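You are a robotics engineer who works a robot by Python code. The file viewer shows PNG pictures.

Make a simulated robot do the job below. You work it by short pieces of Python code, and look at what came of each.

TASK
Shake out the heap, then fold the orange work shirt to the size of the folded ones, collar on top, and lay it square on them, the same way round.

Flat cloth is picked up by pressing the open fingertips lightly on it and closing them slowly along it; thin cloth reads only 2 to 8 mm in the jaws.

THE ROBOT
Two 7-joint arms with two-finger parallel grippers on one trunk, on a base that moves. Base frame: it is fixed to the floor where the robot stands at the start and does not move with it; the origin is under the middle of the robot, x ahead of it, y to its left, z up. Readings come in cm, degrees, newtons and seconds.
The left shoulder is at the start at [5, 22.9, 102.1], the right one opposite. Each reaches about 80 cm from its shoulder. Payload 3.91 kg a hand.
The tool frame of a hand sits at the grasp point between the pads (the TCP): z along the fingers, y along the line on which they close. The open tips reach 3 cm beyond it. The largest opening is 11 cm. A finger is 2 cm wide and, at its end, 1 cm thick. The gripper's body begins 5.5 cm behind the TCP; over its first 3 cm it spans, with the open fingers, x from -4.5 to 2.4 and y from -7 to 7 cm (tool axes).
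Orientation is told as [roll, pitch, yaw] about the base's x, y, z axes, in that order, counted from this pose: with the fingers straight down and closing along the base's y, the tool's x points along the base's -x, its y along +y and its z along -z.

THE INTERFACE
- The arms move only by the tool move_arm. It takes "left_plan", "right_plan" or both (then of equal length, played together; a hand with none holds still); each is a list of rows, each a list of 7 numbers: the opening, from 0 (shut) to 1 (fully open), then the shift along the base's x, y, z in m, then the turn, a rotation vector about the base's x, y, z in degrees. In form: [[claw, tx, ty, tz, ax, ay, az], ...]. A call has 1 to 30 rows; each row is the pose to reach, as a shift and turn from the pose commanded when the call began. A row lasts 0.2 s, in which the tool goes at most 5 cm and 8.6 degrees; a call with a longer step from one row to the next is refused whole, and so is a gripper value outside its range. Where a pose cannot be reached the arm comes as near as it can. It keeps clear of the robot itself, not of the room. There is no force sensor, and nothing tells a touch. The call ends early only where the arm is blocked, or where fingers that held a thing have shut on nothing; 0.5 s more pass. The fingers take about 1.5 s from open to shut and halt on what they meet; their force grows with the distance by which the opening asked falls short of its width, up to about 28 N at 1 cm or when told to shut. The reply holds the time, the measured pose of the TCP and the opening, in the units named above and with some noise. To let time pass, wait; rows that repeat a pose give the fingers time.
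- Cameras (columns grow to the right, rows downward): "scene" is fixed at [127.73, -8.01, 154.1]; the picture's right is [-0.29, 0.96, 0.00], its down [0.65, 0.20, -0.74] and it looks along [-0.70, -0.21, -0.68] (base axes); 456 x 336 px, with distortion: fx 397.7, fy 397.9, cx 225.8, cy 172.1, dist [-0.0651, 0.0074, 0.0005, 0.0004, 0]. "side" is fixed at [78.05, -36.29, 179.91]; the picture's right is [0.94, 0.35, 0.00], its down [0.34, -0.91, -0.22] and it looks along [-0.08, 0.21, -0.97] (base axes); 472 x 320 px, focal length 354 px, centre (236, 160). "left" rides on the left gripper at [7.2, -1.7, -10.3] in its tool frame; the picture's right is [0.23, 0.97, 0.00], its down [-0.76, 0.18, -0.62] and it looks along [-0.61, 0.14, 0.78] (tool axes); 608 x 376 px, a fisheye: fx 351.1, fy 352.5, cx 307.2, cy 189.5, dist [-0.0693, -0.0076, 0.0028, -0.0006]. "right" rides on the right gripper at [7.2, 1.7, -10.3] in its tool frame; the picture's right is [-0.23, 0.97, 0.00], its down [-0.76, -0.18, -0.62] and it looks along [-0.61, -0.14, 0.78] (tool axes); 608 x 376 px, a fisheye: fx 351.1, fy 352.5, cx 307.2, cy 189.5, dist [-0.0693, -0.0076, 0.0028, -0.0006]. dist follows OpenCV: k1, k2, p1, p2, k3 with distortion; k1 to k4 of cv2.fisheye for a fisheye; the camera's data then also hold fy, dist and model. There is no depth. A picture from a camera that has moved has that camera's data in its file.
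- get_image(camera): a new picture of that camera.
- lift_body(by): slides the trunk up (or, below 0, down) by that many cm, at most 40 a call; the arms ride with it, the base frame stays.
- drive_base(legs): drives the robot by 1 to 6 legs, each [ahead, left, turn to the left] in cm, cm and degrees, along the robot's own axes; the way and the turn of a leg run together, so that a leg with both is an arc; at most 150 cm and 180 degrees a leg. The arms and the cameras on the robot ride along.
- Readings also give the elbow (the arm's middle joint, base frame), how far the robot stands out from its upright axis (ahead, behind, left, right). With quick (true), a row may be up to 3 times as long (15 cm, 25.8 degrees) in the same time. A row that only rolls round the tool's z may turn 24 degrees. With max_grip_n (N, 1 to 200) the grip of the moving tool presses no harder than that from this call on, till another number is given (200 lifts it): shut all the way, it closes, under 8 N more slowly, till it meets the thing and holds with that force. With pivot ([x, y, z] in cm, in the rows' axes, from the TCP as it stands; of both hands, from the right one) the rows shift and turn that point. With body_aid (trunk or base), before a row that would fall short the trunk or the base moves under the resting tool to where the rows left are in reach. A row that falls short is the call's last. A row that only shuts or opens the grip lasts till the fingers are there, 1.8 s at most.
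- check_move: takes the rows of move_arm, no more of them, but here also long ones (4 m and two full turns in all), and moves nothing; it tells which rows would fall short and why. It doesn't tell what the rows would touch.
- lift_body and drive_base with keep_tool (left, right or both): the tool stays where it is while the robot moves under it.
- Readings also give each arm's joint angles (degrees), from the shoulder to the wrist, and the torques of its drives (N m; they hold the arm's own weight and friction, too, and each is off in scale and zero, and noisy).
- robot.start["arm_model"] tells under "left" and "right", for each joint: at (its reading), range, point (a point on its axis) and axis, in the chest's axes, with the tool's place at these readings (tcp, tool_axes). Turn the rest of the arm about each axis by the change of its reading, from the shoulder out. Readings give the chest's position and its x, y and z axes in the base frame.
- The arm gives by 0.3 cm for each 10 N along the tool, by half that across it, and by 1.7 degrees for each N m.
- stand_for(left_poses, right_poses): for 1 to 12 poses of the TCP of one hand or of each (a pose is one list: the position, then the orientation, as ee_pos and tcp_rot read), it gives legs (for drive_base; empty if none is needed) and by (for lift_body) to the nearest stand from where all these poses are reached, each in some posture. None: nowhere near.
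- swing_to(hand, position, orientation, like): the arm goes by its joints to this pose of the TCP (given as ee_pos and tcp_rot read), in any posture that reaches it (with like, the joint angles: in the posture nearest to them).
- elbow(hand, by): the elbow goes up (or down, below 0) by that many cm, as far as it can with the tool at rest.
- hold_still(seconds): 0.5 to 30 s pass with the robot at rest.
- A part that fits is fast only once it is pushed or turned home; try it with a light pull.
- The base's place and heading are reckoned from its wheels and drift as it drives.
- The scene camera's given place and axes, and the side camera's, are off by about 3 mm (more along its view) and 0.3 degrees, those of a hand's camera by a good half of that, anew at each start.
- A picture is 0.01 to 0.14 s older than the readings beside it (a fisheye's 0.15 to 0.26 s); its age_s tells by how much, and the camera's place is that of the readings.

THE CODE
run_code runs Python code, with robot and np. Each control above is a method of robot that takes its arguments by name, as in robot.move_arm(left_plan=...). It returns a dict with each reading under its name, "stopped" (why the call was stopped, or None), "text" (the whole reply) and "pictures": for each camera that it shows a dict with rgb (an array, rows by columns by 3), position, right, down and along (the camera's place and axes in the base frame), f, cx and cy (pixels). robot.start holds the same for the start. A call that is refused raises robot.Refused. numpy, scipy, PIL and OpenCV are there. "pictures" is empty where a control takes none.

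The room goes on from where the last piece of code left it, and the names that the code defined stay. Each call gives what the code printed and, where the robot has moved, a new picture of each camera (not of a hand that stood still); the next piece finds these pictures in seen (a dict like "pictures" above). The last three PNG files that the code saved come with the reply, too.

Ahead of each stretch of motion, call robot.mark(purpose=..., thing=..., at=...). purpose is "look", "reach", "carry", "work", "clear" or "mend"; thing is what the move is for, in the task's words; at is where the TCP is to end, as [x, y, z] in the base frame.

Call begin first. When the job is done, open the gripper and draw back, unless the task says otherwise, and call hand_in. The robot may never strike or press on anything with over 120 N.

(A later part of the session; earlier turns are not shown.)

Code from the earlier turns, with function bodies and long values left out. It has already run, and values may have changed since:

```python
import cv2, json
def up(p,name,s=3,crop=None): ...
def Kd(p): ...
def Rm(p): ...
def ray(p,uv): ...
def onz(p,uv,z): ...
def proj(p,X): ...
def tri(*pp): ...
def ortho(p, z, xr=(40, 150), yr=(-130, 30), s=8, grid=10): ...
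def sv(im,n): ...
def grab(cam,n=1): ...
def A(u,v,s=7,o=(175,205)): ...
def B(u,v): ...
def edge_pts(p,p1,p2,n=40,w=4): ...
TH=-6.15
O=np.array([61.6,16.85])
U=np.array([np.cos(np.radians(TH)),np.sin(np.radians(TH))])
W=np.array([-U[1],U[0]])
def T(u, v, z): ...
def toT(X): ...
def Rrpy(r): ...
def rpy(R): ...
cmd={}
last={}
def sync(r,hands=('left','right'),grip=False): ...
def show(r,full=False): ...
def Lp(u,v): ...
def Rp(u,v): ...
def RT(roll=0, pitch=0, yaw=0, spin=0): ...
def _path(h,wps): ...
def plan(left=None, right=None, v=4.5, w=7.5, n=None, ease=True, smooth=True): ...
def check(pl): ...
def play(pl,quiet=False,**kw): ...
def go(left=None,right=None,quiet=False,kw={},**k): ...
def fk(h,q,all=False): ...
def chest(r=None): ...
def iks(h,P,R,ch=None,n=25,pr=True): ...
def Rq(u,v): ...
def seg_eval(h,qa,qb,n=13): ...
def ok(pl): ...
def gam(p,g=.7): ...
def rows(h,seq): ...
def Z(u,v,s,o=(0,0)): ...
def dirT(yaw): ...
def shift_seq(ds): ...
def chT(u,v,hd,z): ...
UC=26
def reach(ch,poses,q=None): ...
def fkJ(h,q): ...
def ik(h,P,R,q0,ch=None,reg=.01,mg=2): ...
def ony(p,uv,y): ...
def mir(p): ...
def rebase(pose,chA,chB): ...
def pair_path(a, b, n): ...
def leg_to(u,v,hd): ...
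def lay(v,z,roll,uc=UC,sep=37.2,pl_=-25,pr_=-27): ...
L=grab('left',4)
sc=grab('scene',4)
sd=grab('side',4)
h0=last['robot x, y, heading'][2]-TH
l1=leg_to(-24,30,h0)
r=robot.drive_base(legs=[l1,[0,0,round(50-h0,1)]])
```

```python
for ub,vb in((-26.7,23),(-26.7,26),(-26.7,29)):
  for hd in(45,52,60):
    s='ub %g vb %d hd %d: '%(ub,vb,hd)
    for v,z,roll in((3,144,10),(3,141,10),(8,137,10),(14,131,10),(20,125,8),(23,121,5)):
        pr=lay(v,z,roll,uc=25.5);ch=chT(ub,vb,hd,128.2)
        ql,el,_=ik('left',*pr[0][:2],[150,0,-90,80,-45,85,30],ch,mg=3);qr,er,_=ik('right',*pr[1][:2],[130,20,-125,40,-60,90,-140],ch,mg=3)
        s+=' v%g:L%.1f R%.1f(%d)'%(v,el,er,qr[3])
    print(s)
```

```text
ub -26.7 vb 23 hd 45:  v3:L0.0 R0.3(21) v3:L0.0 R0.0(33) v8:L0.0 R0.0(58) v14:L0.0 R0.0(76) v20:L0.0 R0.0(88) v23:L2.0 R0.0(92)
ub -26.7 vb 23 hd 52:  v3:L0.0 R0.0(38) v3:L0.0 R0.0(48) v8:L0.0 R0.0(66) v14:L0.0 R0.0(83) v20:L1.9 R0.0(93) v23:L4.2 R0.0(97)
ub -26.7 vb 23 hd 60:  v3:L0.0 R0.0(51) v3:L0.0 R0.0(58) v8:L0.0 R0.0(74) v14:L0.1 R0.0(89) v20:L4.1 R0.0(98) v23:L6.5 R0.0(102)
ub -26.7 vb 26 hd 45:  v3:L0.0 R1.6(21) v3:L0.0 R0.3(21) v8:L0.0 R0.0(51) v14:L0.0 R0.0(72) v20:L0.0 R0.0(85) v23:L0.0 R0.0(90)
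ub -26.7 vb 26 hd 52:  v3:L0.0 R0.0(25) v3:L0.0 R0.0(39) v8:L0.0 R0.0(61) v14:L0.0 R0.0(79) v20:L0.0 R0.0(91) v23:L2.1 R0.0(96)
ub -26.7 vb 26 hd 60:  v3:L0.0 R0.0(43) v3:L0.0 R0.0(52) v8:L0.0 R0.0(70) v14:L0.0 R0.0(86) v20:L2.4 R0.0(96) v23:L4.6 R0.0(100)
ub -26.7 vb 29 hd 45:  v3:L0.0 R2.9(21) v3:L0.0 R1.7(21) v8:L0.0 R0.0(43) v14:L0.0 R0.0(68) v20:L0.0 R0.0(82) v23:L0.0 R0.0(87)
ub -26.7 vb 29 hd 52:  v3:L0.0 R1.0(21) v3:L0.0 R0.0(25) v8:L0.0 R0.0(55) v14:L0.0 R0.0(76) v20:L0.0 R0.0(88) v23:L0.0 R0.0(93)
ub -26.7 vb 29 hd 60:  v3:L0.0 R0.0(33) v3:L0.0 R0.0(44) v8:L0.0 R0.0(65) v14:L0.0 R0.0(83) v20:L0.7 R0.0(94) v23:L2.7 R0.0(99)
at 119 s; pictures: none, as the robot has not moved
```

```python
UC=25.5
h0=last['robot x, y, heading'][2]-TH
r=robot.drive_base(legs=[leg_to(-27.1,26,h0),[0,0,round(54-h0,1)]]);show(r);sync(r);print(toT(np.r_[r['robot x, y, heading'][:2],0]))
def lay(v,z,roll,uc=None,sep=37.2,pl_=-25,pr_=-27):
    uc=uc or UC
    return (T(uc-sep/2,v,z),RT(roll=roll,pitch=pl_,spin=180),0),(T(uc+sep/2,v,z),RT(roll=roll,pitch=pr_),0)
if not r['stopped']:
    pp=pair_path([cmd['left'],cmd['right']],lay(3,144.5,10),2)
    pl=plan(left=pp[0],right=pp[1],v=2,w=3)
    if ok(pl): play(pl); robot.hold_still(seconds=1.5)
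```

```text
t 123.8 stopped None base [31.81, -5.98, 47.8] chest [32.0, -5.87, 128.16]
  left [58.5, 5.05, 147.1] T [ -1.8  12.1 147.1] [0.2, 22.1, -167.5] w 0.28 q [155.0, -0.2, -86.9, 77.1, -42.9, 88.9, 50.7] elb [28.89, 21.41, 156.31]
  right [94.81, 13.11, 147.1] T [ 33.4   0.2 147.1] [0.1, -14.9, 12.3] w 0.33 q [134.2, 14.0, -131.7, 18.2, -58.8, 109.6, -149.1] elb [72.11, -5.11, 148.4]
[-27.17273561  25.89006449   0.        ]
9 rows: every row is in reach
t 126.3 stopped None base [31.81, -5.98, 47.8] chest [32.03, -5.9, 128.16]
  left [68.18, 13.08, 144.5] T [  6.9   3.  144.5] [-9.8, 25.0, 174.1] w 0.28 q [143.3, -4.7, -92.0, 66.5, -56.8, 84.8, 24.4] elb [34.41, 23.8, 152.71]
  right [105.12, 9.05, 144.48] T [ 44.1   3.1 144.5] [10.0, -26.9, -6.0] w 0.33 q [132.9, 26.1, -127.1, 27.0, -71.9, 91.2, -136.6] elb [76.0, -9.99, 146.71]
at 128 s; pictures: scene, right, left, side
```

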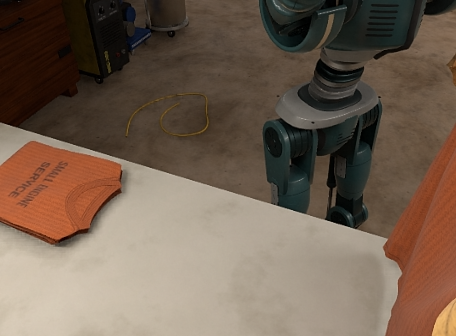

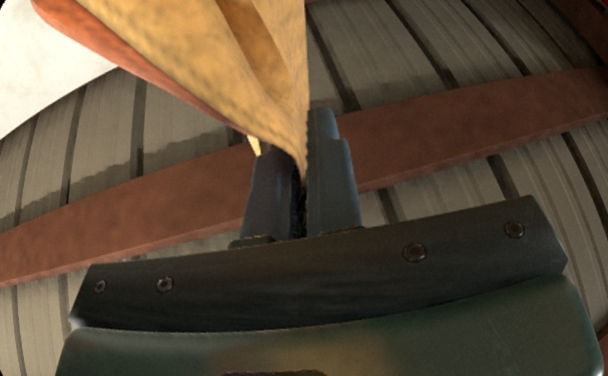

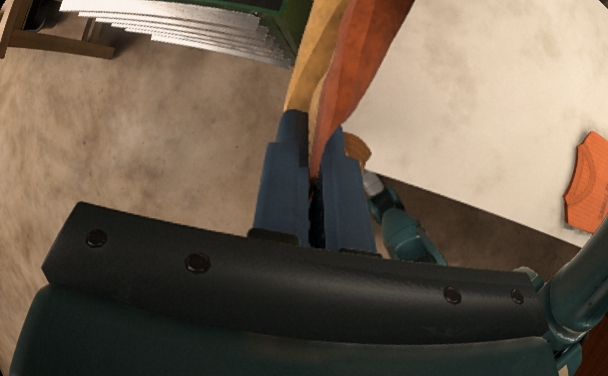

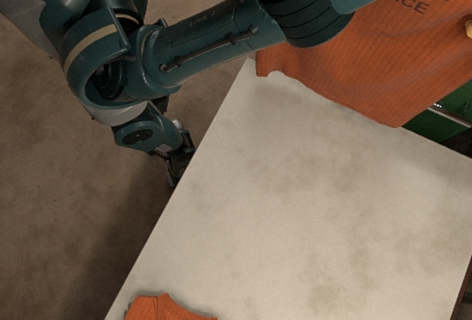

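```python
sc=grab('scene',3);sd=grab('side',3)
up(sd,'a.png',5,(230,20,472,160));up(sc,'b.png',6,(346,196,456,336))
print('near hem corner',toT(tri((sc,(384,251)),(sd,(257,75)))[0]).round(1),tri((sc,(384,251)),(sd,(257,75)))[1])
def orthoT(p,z,ur=(-6,66),vr=(-6,78),s=12,grid=5):
    us=np.arange(ur[1],ur[0],-1/s);vs=np.arange(vr[0],vr[1],1/s);V,Uu=np.meshgrid(vs,us)
    P=np.c_[O[None]+Uu.reshape(-1,1)*U-V.reshape(-1,1)*W,np.full(V.size,z)];uv=proj(p,P).astype(np.float32)
    im=cv2.remap(np.ascontiguousarray(p['rgb']),uv[:,0].reshape(V.shape),uv[:,1].reshape(V.shape),cv2.INTER_CUBIC)
    if grid:
        ov=im.copy();gu=range(int(np.ceil(ur[0]/grid)*grid),int(ur[1])+1,grid);gv=range(int(np.ceil(vr[0]/grid)*grid),int(vr[1])+1,grid)
        for u in gu: cv2.line(ov,(0,int((ur[1]-u)*s)),(im.shape[1],int((ur[1]-u)*s)),(0,120,255),1)
        for v in gv: cv2.line(ov,(int((v-vr[0])*s),0),(int((v-vr[0])*s),im.shape[0]),(0,120,255),1)
        im=cv2.addWeighted(im,.72,ov,.28,0)
        for u in gu: cv2.putText(im,str(u),(2,int((ur[1]-u)*s)-2),0,.45,(0,90,255),1)
        for v in gv: cv2.putText(im,str(v),(int((v-vr[0])*s)+2,12),0,.45,(0,90,255),1)
    return im
sv(orthoT(sd,82,(-6,66),(-10,30)),'c.png')
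```

```text
near hem corner [ 6.1  5.3 82.1] [0.4, 0.4]
at 129 s; pictures: a.png, b.png, c.png
```

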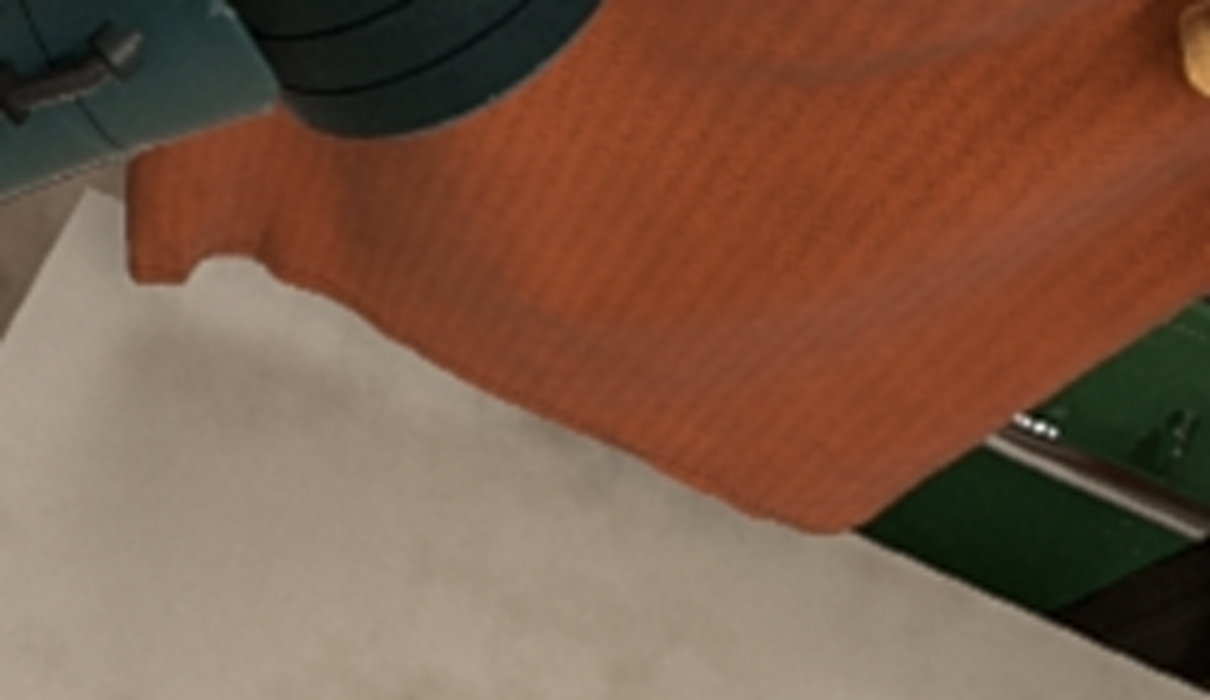

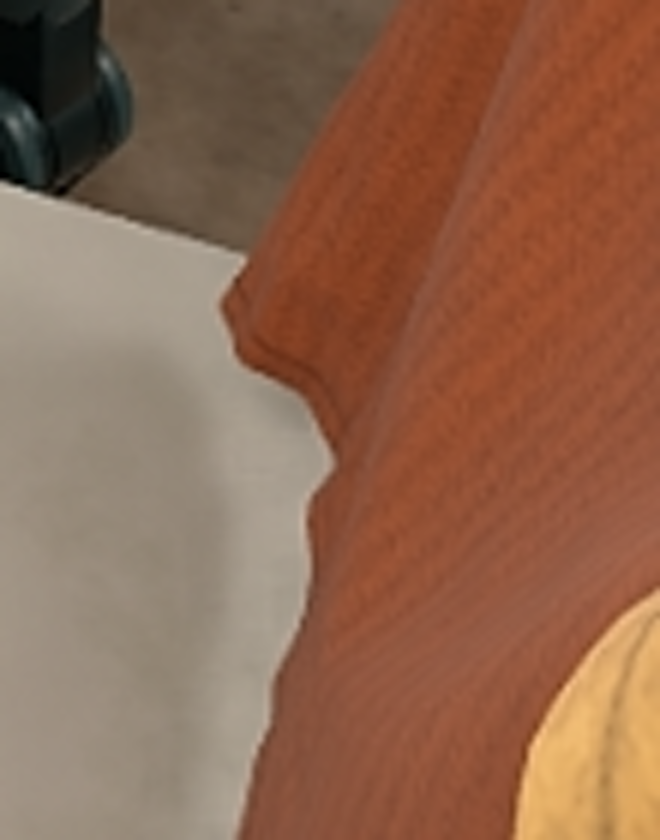

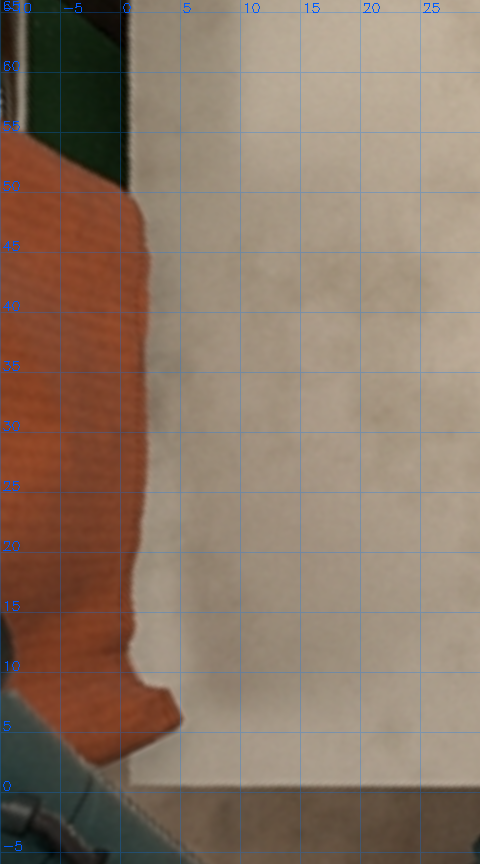

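```python
def stroke(pts,v=3.5,**k):
    ps=[lay(*p) for p in pts]; return plan(left=[p[0] for p in ps],right=[p[1] for p in ps],v=v,**k)
pl=stroke([(7.5,141,10),(18.5,129.5,8)])
robot.mark(purpose='work',thing='spread the orange work shirt face down on the table',at=T(44,18.5,129.5).tolist())
if ok(pl):
    play(pl); sd=grab('side',3);sc=grab('scene',3); up(sd,'a.png',4,(200,20,472,240));up(sc,'b.png',4,(256,136,456,336))
```

```text
8 rows: every row is in reach
t 130.6 stopped None base [31.81, -5.97, 47.8] chest [32.03, -5.9, 128.12]
  left [66.53, -2.31, 129.44] T [  7.   18.5 129.4] [-8.1, 25.1, 174.2] w 0.28 q [146.4, -18.2, -92.8, 86.6, -59.2, 65.0, 53.2] elb [37.89, 17.21, 152.1]
  right [103.49, -6.35, 129.48] T [ 44.1  18.6 129.5] [8.2, -26.9, -6.3] w 0.33 q [142.7, 71.8, -123.3, 86.6, -96.6, 88.8, -119.0] elb [78.79, -31.61, 136.41]
at 132 s; pictures: scene, right, left, side, a.png, b.png
```

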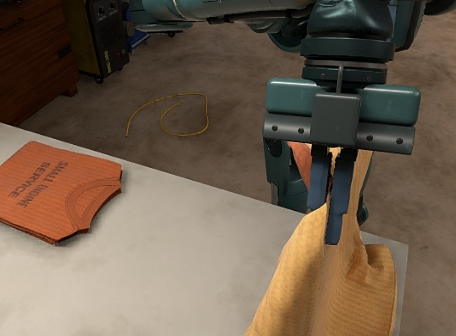

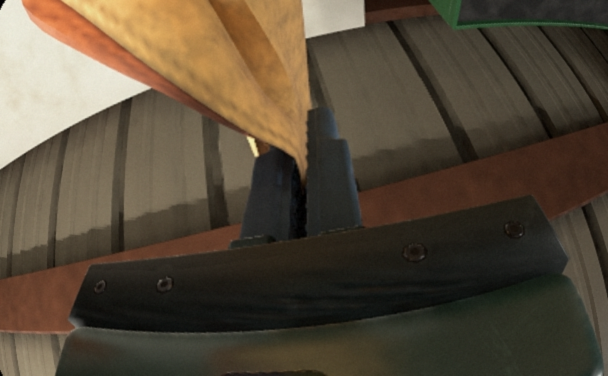

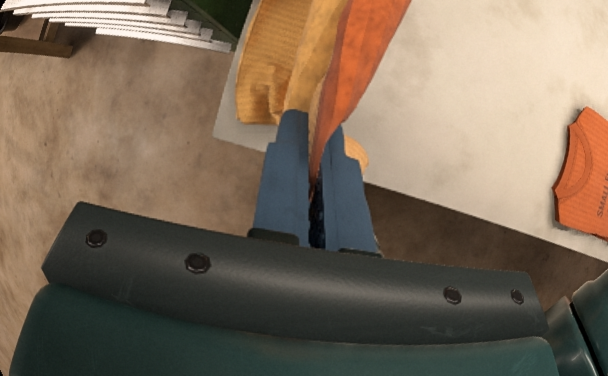

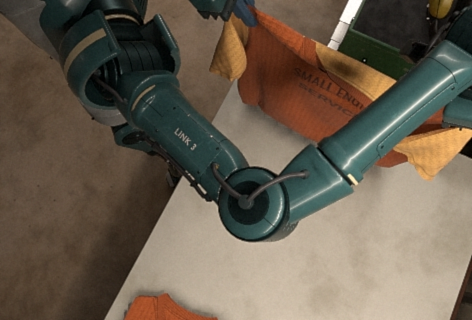

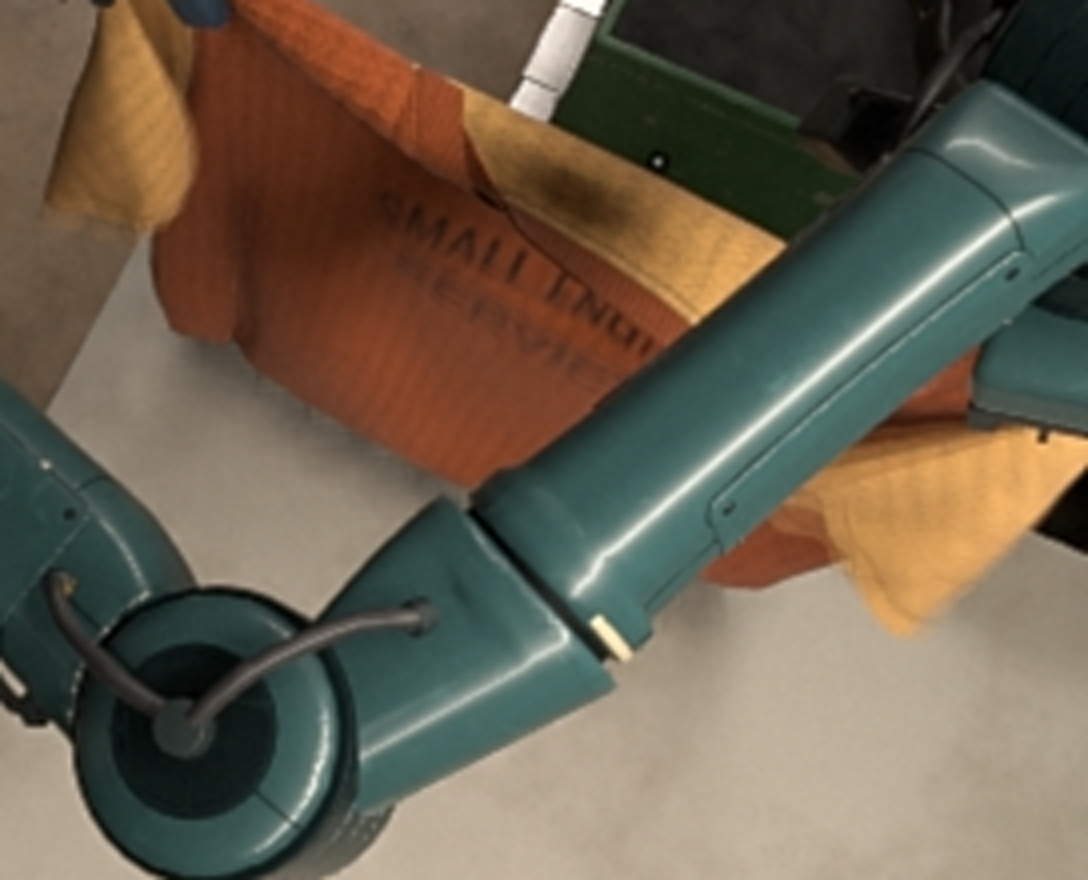

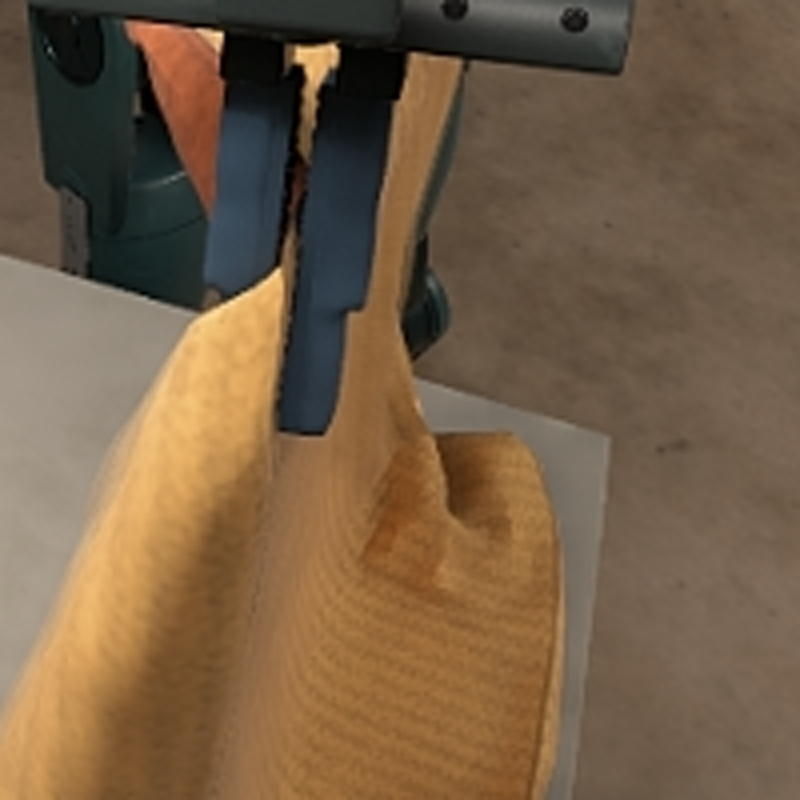

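```python
def win(v,z,roll,hd,cz=128.2,ub=-27.2):
    okb=[]
    for vb in np.arange(v-4,v+50,2):
        pr=lay(v,z,roll);ch=chT(ub,vb,hd,cz)
        ql,el,_=ik('left',*pr[0][:2],[140,0,-90,80,-55,75,30],ch,mg=3);qr,er,_=ik('right',*pr[1][:2],[130,30,-120,50,-70,80,-130],ch,mg=3)
        if el<.3 and er<.3 and qr[3]>28 and ql[3]>28: okb.append(vb)
    print('v',v,'z',z,'roll',roll,'hd',hd,'cz',cz,'vb',(min(okb),max(okb)) if okb else None)
for hd in(54,42):
    win(18.5,129.5,8,hd);win(40,108,12,hd);win(43,105,12,hd);win(43,105,12,hd,115);win(64.5,84.5,28,hd);win(64.5,84.5,28,hd,115)
```

```text
v 18.5 z 129.5 roll 8 hd 54 cz 128.2 vb (np.float64(24.5), np.float64(50.5))
v 40 z 108 roll 12 hd 54 cz 128.2 vb (np.int64(52), np.int64(78))
v 43 z 105 roll 12 hd 54 cz 128.2 vb (np.int64(55), np.int64(79))
v 43 z 105 roll 12 hd 54 cz 115 vb (np.int64(55), np.int64(79))
v 64.5 z 84.5 roll 28 hd 54 cz 128.2 vb (np.float64(80.5), np.float64(94.5))
v 64.5 z 84.5 roll 28 hd 54 cz 115 vb (np.float64(78.5), np.float64(102.5))
v 18.5 z 129.5 roll 8 hd 42 cz 128.2 vb (np.float64(20.5), np.float64(44.5))
v 40 z 108 roll 12 hd 42 cz 128.2 vb (np.int64(46), np.int64(70))
v 43 z 105 roll 12 hd 42 cz 128.2 vb (np.int64(49), np.int64(73))
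v 43 z 105 roll 12 hd 42 cz 115 vb (np.int64(49), np.int64(73))
v 64.5 z 84.5 roll 28 hd 42 cz 128.2 vb (np.float64(74.5), np.float64(86.5))
v 64.5 z 84.5 roll 28 hd 42 cz 115 vb (np.float64(72.5), np.float64(96.5))
at 132 s; pictures: none, as the robot has not moved
```

```python
def base_T(): 
    x,y,h=last['robot x, y, heading'];return np.r_[toT([x,y,0])[:2],h-TH].round(1)
robot.mark(purpose='work',thing='spread the orange work shirt face down on the table',at=T(44,40,108).tolist())
r=robot.drive_base(legs=[leg_to(-27.3,50,base_T()[2])],keep_tool='both');show(r);sync(r);print(base_T())
if not r['stopped']:
    for vv in (41,40,39,38,36):
        pl=stroke([(vv,148-vv,6)])
        if ok(pl): play(pl);break
```

```text
t 137.3 stopped None base [29.58, -29.88, 47.9] chest [29.36, -29.75, 128.13]
  left [66.58, -2.04, 129.51] T [  7.   18.2 129.5] [-8.2, 25.3, 174.4] w 0.28 q [131.7, 5.8, -105.7, 87.4, -66.0, 63.7, 27.0] elb [30.7, 7.6, 148.39]
  right [103.51, -5.75, 129.53] T [ 44.1  18.  129.5] [8.2, -27.1, -6.0] w 0.33 q [116.2, 26.5, -117.0, 36.4, -83.7, 79.6, -121.5] elb [76.21, -30.37, 139.91]
[-26.8  49.9  54. ]
11 rows: every row is in reach
t 141.1 stopped None base [29.58, -29.88, 47.9] chest [29.4, -29.72, 128.08]
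  left [64.16, -24.65, 106.99] T [  7.  41. 107.] [-6.0, 25.1, 173.9] w 0.28 q [86.2, -20.4, -95.3, 97.8, -119.5, 82.0, 68.5] elb [44.19, 1.8, 125.99]
  right [101.07, -28.64, 106.95] T [ 44.1  41.  107. ] [6.2, -26.9, -5.9] w 0.33 q [111.7, 76.9, -123.6, 94.5, -111.5, 63.4, -103.3] elb [77.49, -55.21, 130.3]
at 141 s; pictures: scene, right, left, side
```

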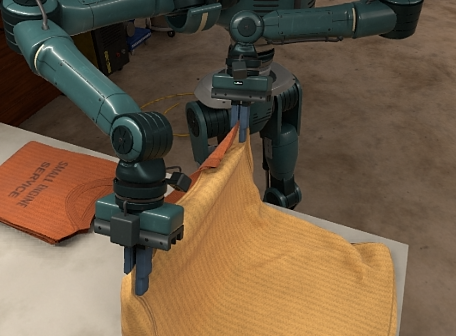

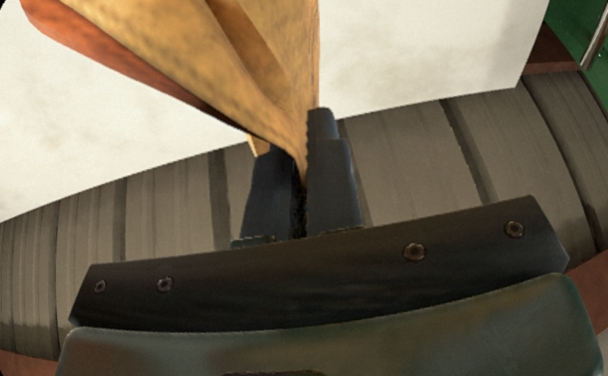

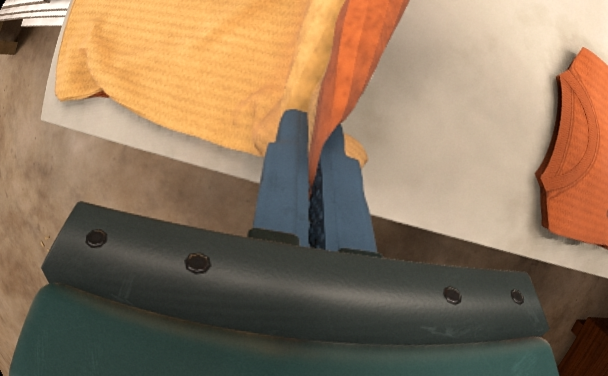

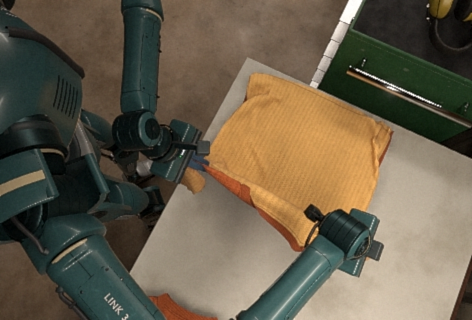

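```python
robot.mark(purpose='work',thing='spread the orange work shirt face down on the table',at=T(44,64,84.5).tolist())
r=robot.drive_base(legs=[leg_to(-27.3,78,54)],keep_tool='both');show(r);sync(r);print(base_T())
if not r['stopped']:
    r=robot.lift_body(by=-16,keep_tool='both');show(r);sync(r)
    pl=stroke([(53,95.5,12),(63.5,85,22)],v=3)
    ok(pl)
sd=grab('side',3);sv(orthoT(sd,80.2),'a.png')
```

```text
t 147.8 stopped None base [25.39, -57.27, 47.8] chest [25.65, -57.55, 128.22]
  left [63.92, -24.61, 106.94] T [  6.7  41.  106.9] [-6.0, 25.0, 174.0] w 0.28 q [86.4, 12.9, -93.0, 90.7, -110.6, 66.4, 29.5] elb [28.9, -12.49, 126.2]
  right [100.81, -28.49, 106.92] T [ 43.8  40.9 106.9] [6.0, -27.1, -5.9] w 0.33 q [88.8, 15.1, -110.7, 17.4, -90.7, 63.0, -120.3] elb [71.0, -50.9, 126.89]
[-28.1  77.6  54. ]
t 150.4 stopped None base [25.39, -57.28, 47.8] chest [25.65, -57.61, 117.46]
  left [63.97, -24.61, 107.1] T [  6.8  41.  107.1] [-6.2, 25.0, 174.0] w 0.28 q [96.0, 12.5, -85.3, 89.6, -100.2, 75.9, 26.3] elb [28.89, -12.68, 120.81]
  right [100.77, -28.53, 106.97] T [ 43.8  40.9 107. ] [5.9, -27.3, -5.8] w 0.33 q [98.4, 13.3, -111.0, 13.5, -88.2, 72.5, -126.0] elb [70.29, -50.31, 121.19]
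12 rows: every row is in reach
at 151 s; pictures: scene, side, a.png
```

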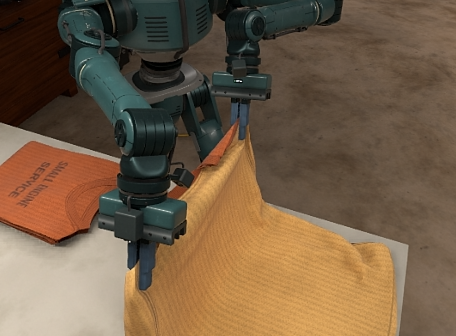

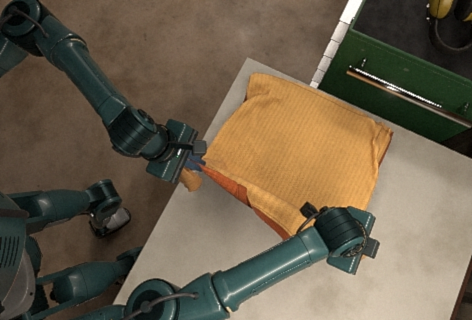

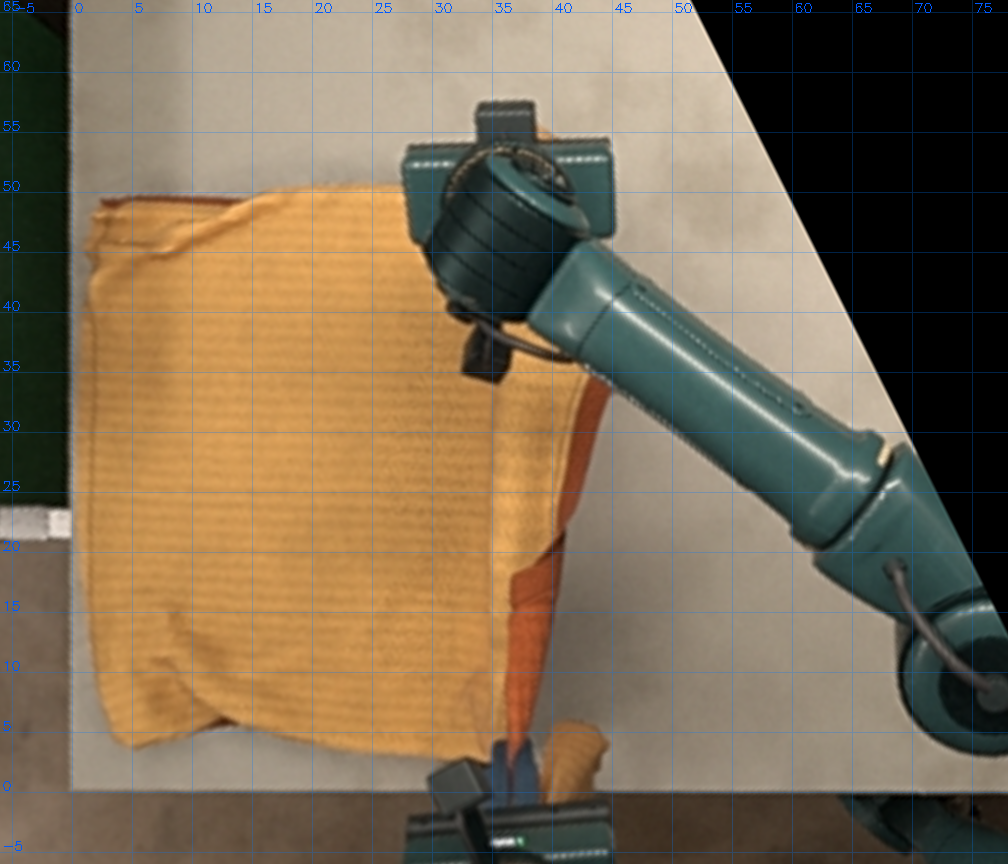

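```python
pl=stroke([(52,96,12),(62.3,84.2,24)],v=3)
if ok(pl):
    r=play(pl)
    sd=grab('side',2);sc=grab('scene',2);up(sc,'a.png',3)
```

```text
12 rows: every row is in reach
t 154.2 stopped None base [25.39, -57.28, 47.8] chest [25.65, -57.6, 117.46]
  left [61.78, -45.9, 84.07] T [ 6.9 62.4 84.1] [-23.9, 25.4, 173.9] w 0.28 q [75.4, -22.6, -113.6, 86.0, -136.0, 83.3, 72.4] elb [40.11, -27.79, 109.6]
  right [98.75, -49.78, 84.16] T [44.1 62.3 84.2] [24.1, -26.9, -6.4] w 0.33 q [86.7, 66.7, -120.0, 80.3, -114.4, 26.8, -96.4] elb [75.81, -77.7, 115.69]
at 154 s; pictures: scene, right, left, side, a.png
```

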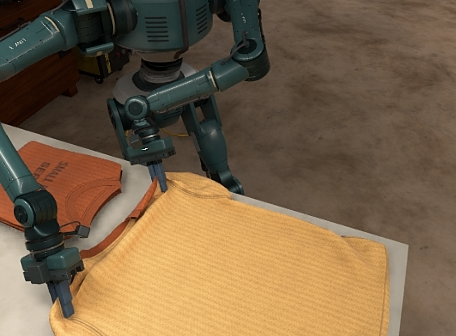

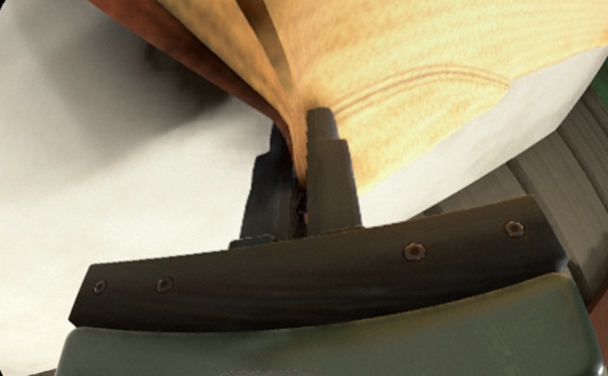

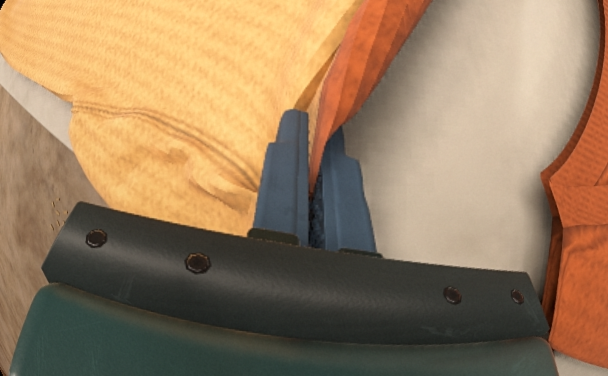

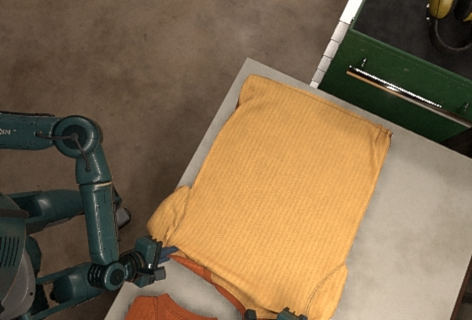

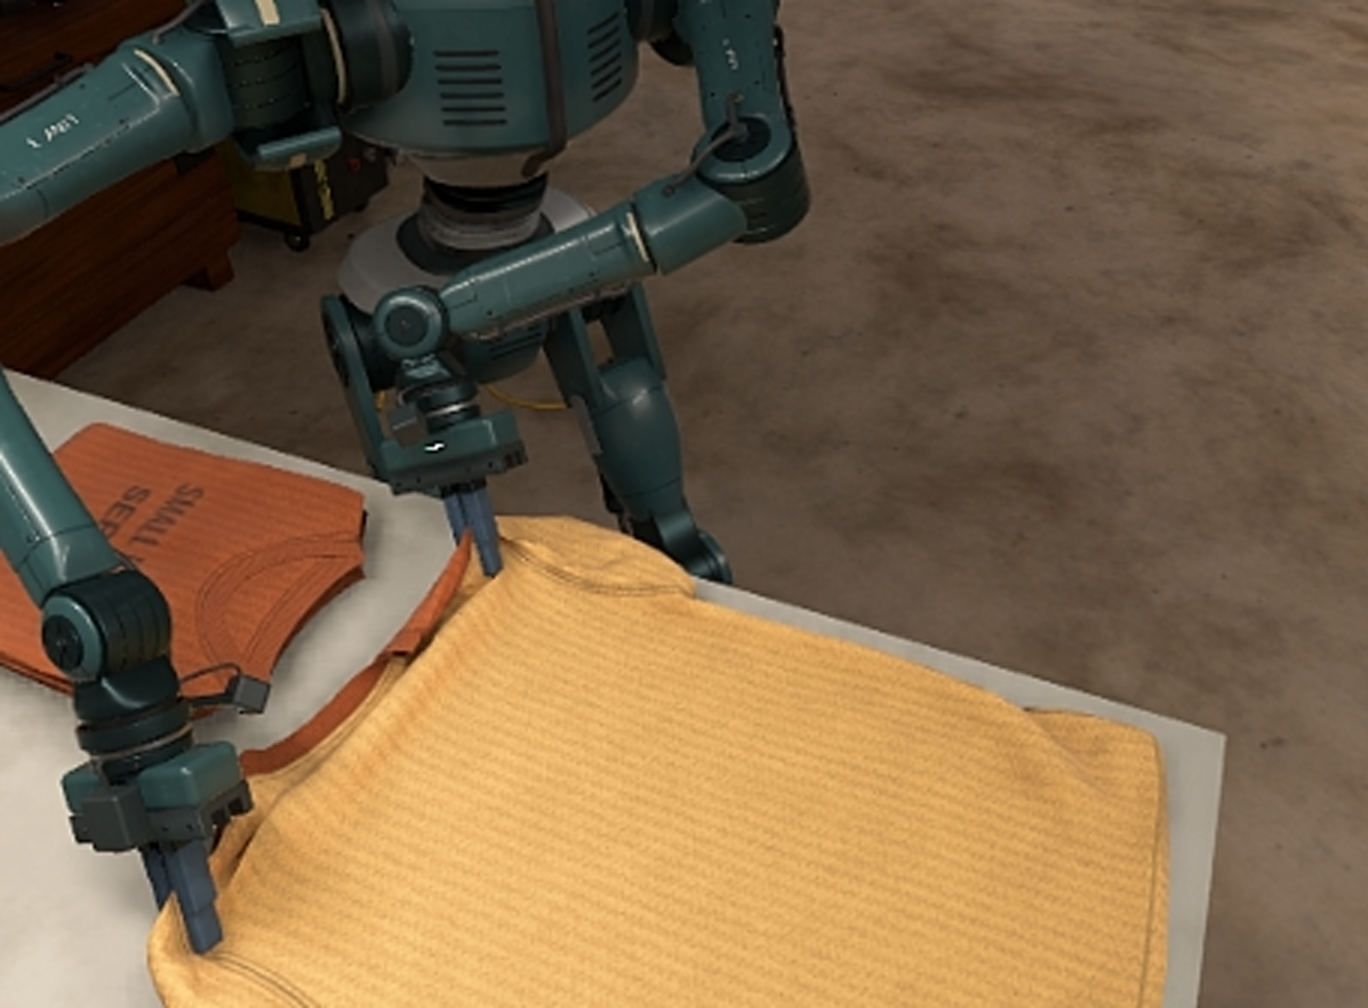

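```python
sd=grab('side',4);sc=grab('scene',4);L=grab('left',3)
sv(orthoT(sd,80.5,(-8,62),(30,78),15),'a.png');up(gam(sc,.8),'b.png',6,(40,160,250,336));up(L,'c.png',2)
```

```text
at 154 s; pictures: a.png, b.png, c.png
```

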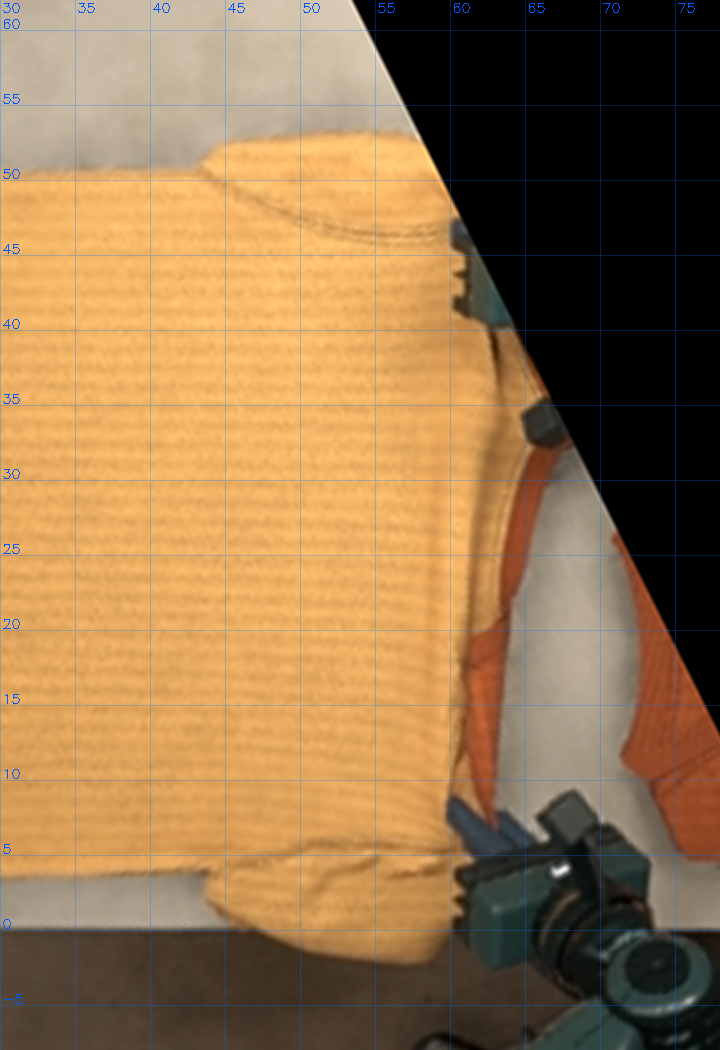

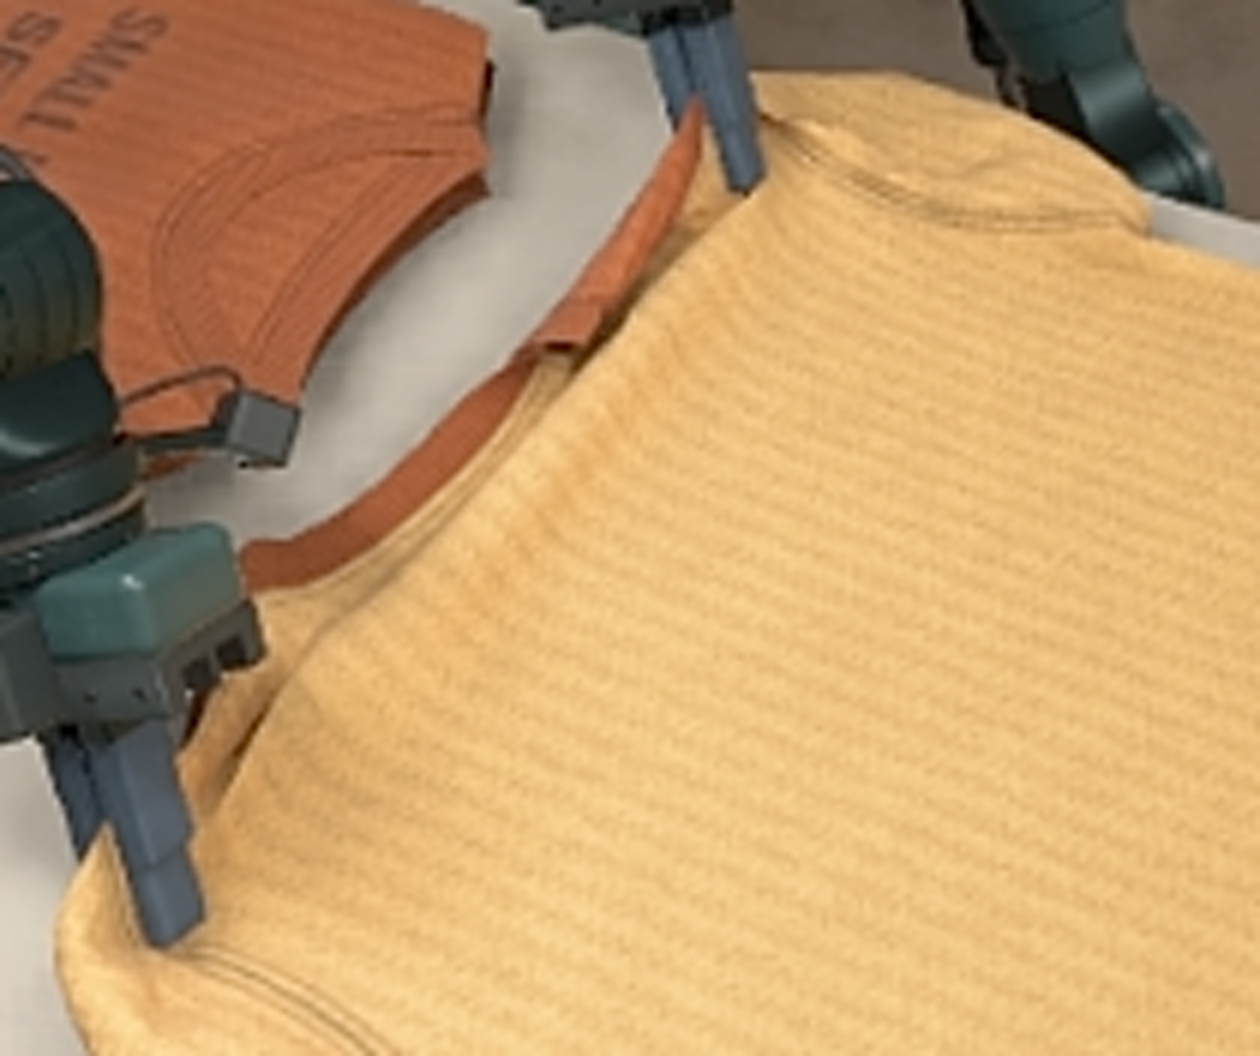

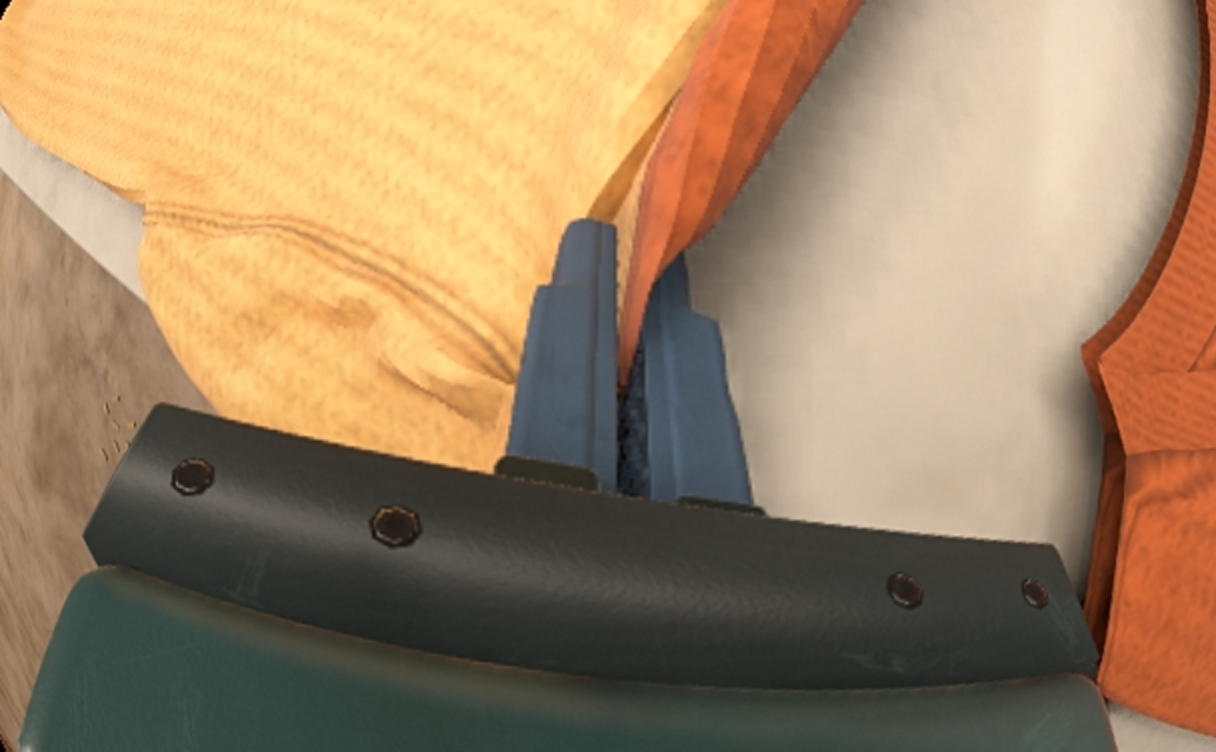

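```python
def rel(v,z,roll,g,pl_=-25,pr_=-22):
    a,b=lay(v,z,roll,pl_=pl_,pr_=pr_);return (a[0],a[1],g),(b[0],b[1],g)
for pl_ in(-25,-15,-35):
    ps=[rel(63,83.8,32,0,pl_),rel(63.2,83.8,32,.25,pl_),rel(67.5,84.8,20,.25,pl_),rel(67,94,5,.5,pl_)]
    pl=plan(left=[p[0] for p in ps],right=[p[1] for p in ps],v=2.5);print(pl_);check(pl)
iks('left',*rel(67.5,84.8,20,.25)[0][:2]);
```

```text
-25
10 rows: left hand would fall short: row 4, 5 (row 4: the arm would meet the robot's body; short by 0.6 cm and 1.0 degrees; another posture of the arm reaches the last pose; with body_aid the robot looks for a place from which the rows are in reach)
-15
10 rows: left hand would fall short: row 2, 3, 4, 5, 6, 7 (row 2: the arm would meet the robot's body; short by 0.3 cm and 5.0 degrees; another posture of the arm reaches the last pose; with body_aid the robot looks for a place from which the rows are in reach)
-35
10 rows: every row is in reach
2 [  40.  -21.  -90.   85.   10.  -99. -135.] [ 34. -34.  96.]
2 [  40.  -21.  -90.   85.    9.  -99. -135.] [ 34. -34.  96.]
2 [  41.  -21.  -90.   85.   10.  -99. -135.] [ 34. -34.  96.]
2 [  40.  -21.  -90.   85.    9.  -99. -135.] [ 34. -34.  96.]
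at 154 s; pictures: scene, side
```

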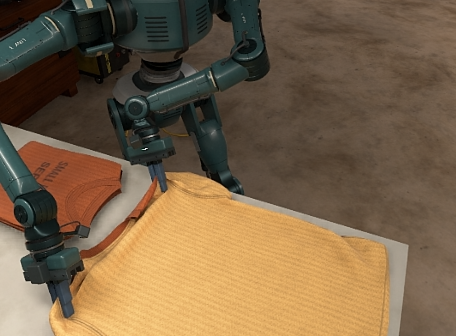

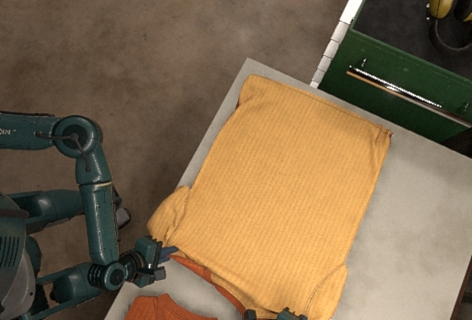

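```python
def hand_pts(p,R,g):
    w=g*5.5
    body=np.array([[x,y,z] for x in(-4.5,2.4) for y in(-7,7) for z in(-8.5,-5.5)]+[[x,y,z] for x in(5,9.5) for y in(-4,4) for z in(-12.5,-8.5)],float)
    tips=np.array([[x,y,3] for x in(-1,1) for y in(-w-1,-w,w,w+1)],float)
    return toT(p+body@R.T),toT(p+tips@R.T)
ps=[rel(63,84,32,0,-35),rel(63.2,84,32,.25,-35),rel(67.3,84.8,20,.25,-35),rel(66.5,95,5,.5,-35)]
for p in ps[:3]:
    b,t=hand_pts(*p[0]);print('body low',b[np.argsort(b[:,2])[:2]].round(1).tolist(),'tips z',t[:,2].min().round(1),'v',t[:,1].max().round(1))
robot.mark(purpose='clear',thing='orange work shirt, spread on the table',at=ps[-1][1][0].tolist())
r=go(left=[ps[0][0]],right=[ps[0][1]],quiet=True)
r=go(left=[(None,None,.25)],right=[(None,None,.25)],n=1,quiet=True)
pl=plan(left=[p[0] for p in ps[2:]],right=[p[1] for p in ps[2:]],v=2.8)
if ok(pl): play(pl)
sd=grab('side',4);sc=grab('scene',4);sv(orthoT(sd,80.3),'a.png');sv(orthoT(sc,80.3),'b.png')
```

```text
body low [[2.7, 71.9, 82.2], [1.2, 73.4, 84.3]] tips z 80.9 v 62.3
body low [[2.7, 72.1, 82.2], [1.2, 73.6, 84.3]] tips z 80.3 v 63.6
body low [[1.6, 75.8, 84.5], [0.0, 76.8, 86.8]] tips z 81.3 v 68.5
7 rows: every row is in reach
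t 159.4 stopped None base [25.39, -57.28, 47.8] chest [25.64, -57.59, 117.55]
  left [61.37, -50.03, 94.94] T [ 6.9 66.5 94.9] [-4.7, 35.1, 173.7] w 5.5 q [72.6, -12.6, -93.2, 103.8, -139.6, 82.6, 64.3] elb [37.5, -23.31, 108.5]
  right [98.36, -54.01, 94.97] T [44.1 66.5 95. ] [5.1, -21.8, -6.3] w 5.47 q [105.3, 69.7, -119.6, 84.9, -103.3, 63.1, -106.6] elb [75.29, -79.31, 119.88]
at 159 s; pictures: scene, right, left, side, a.png, b.png
```

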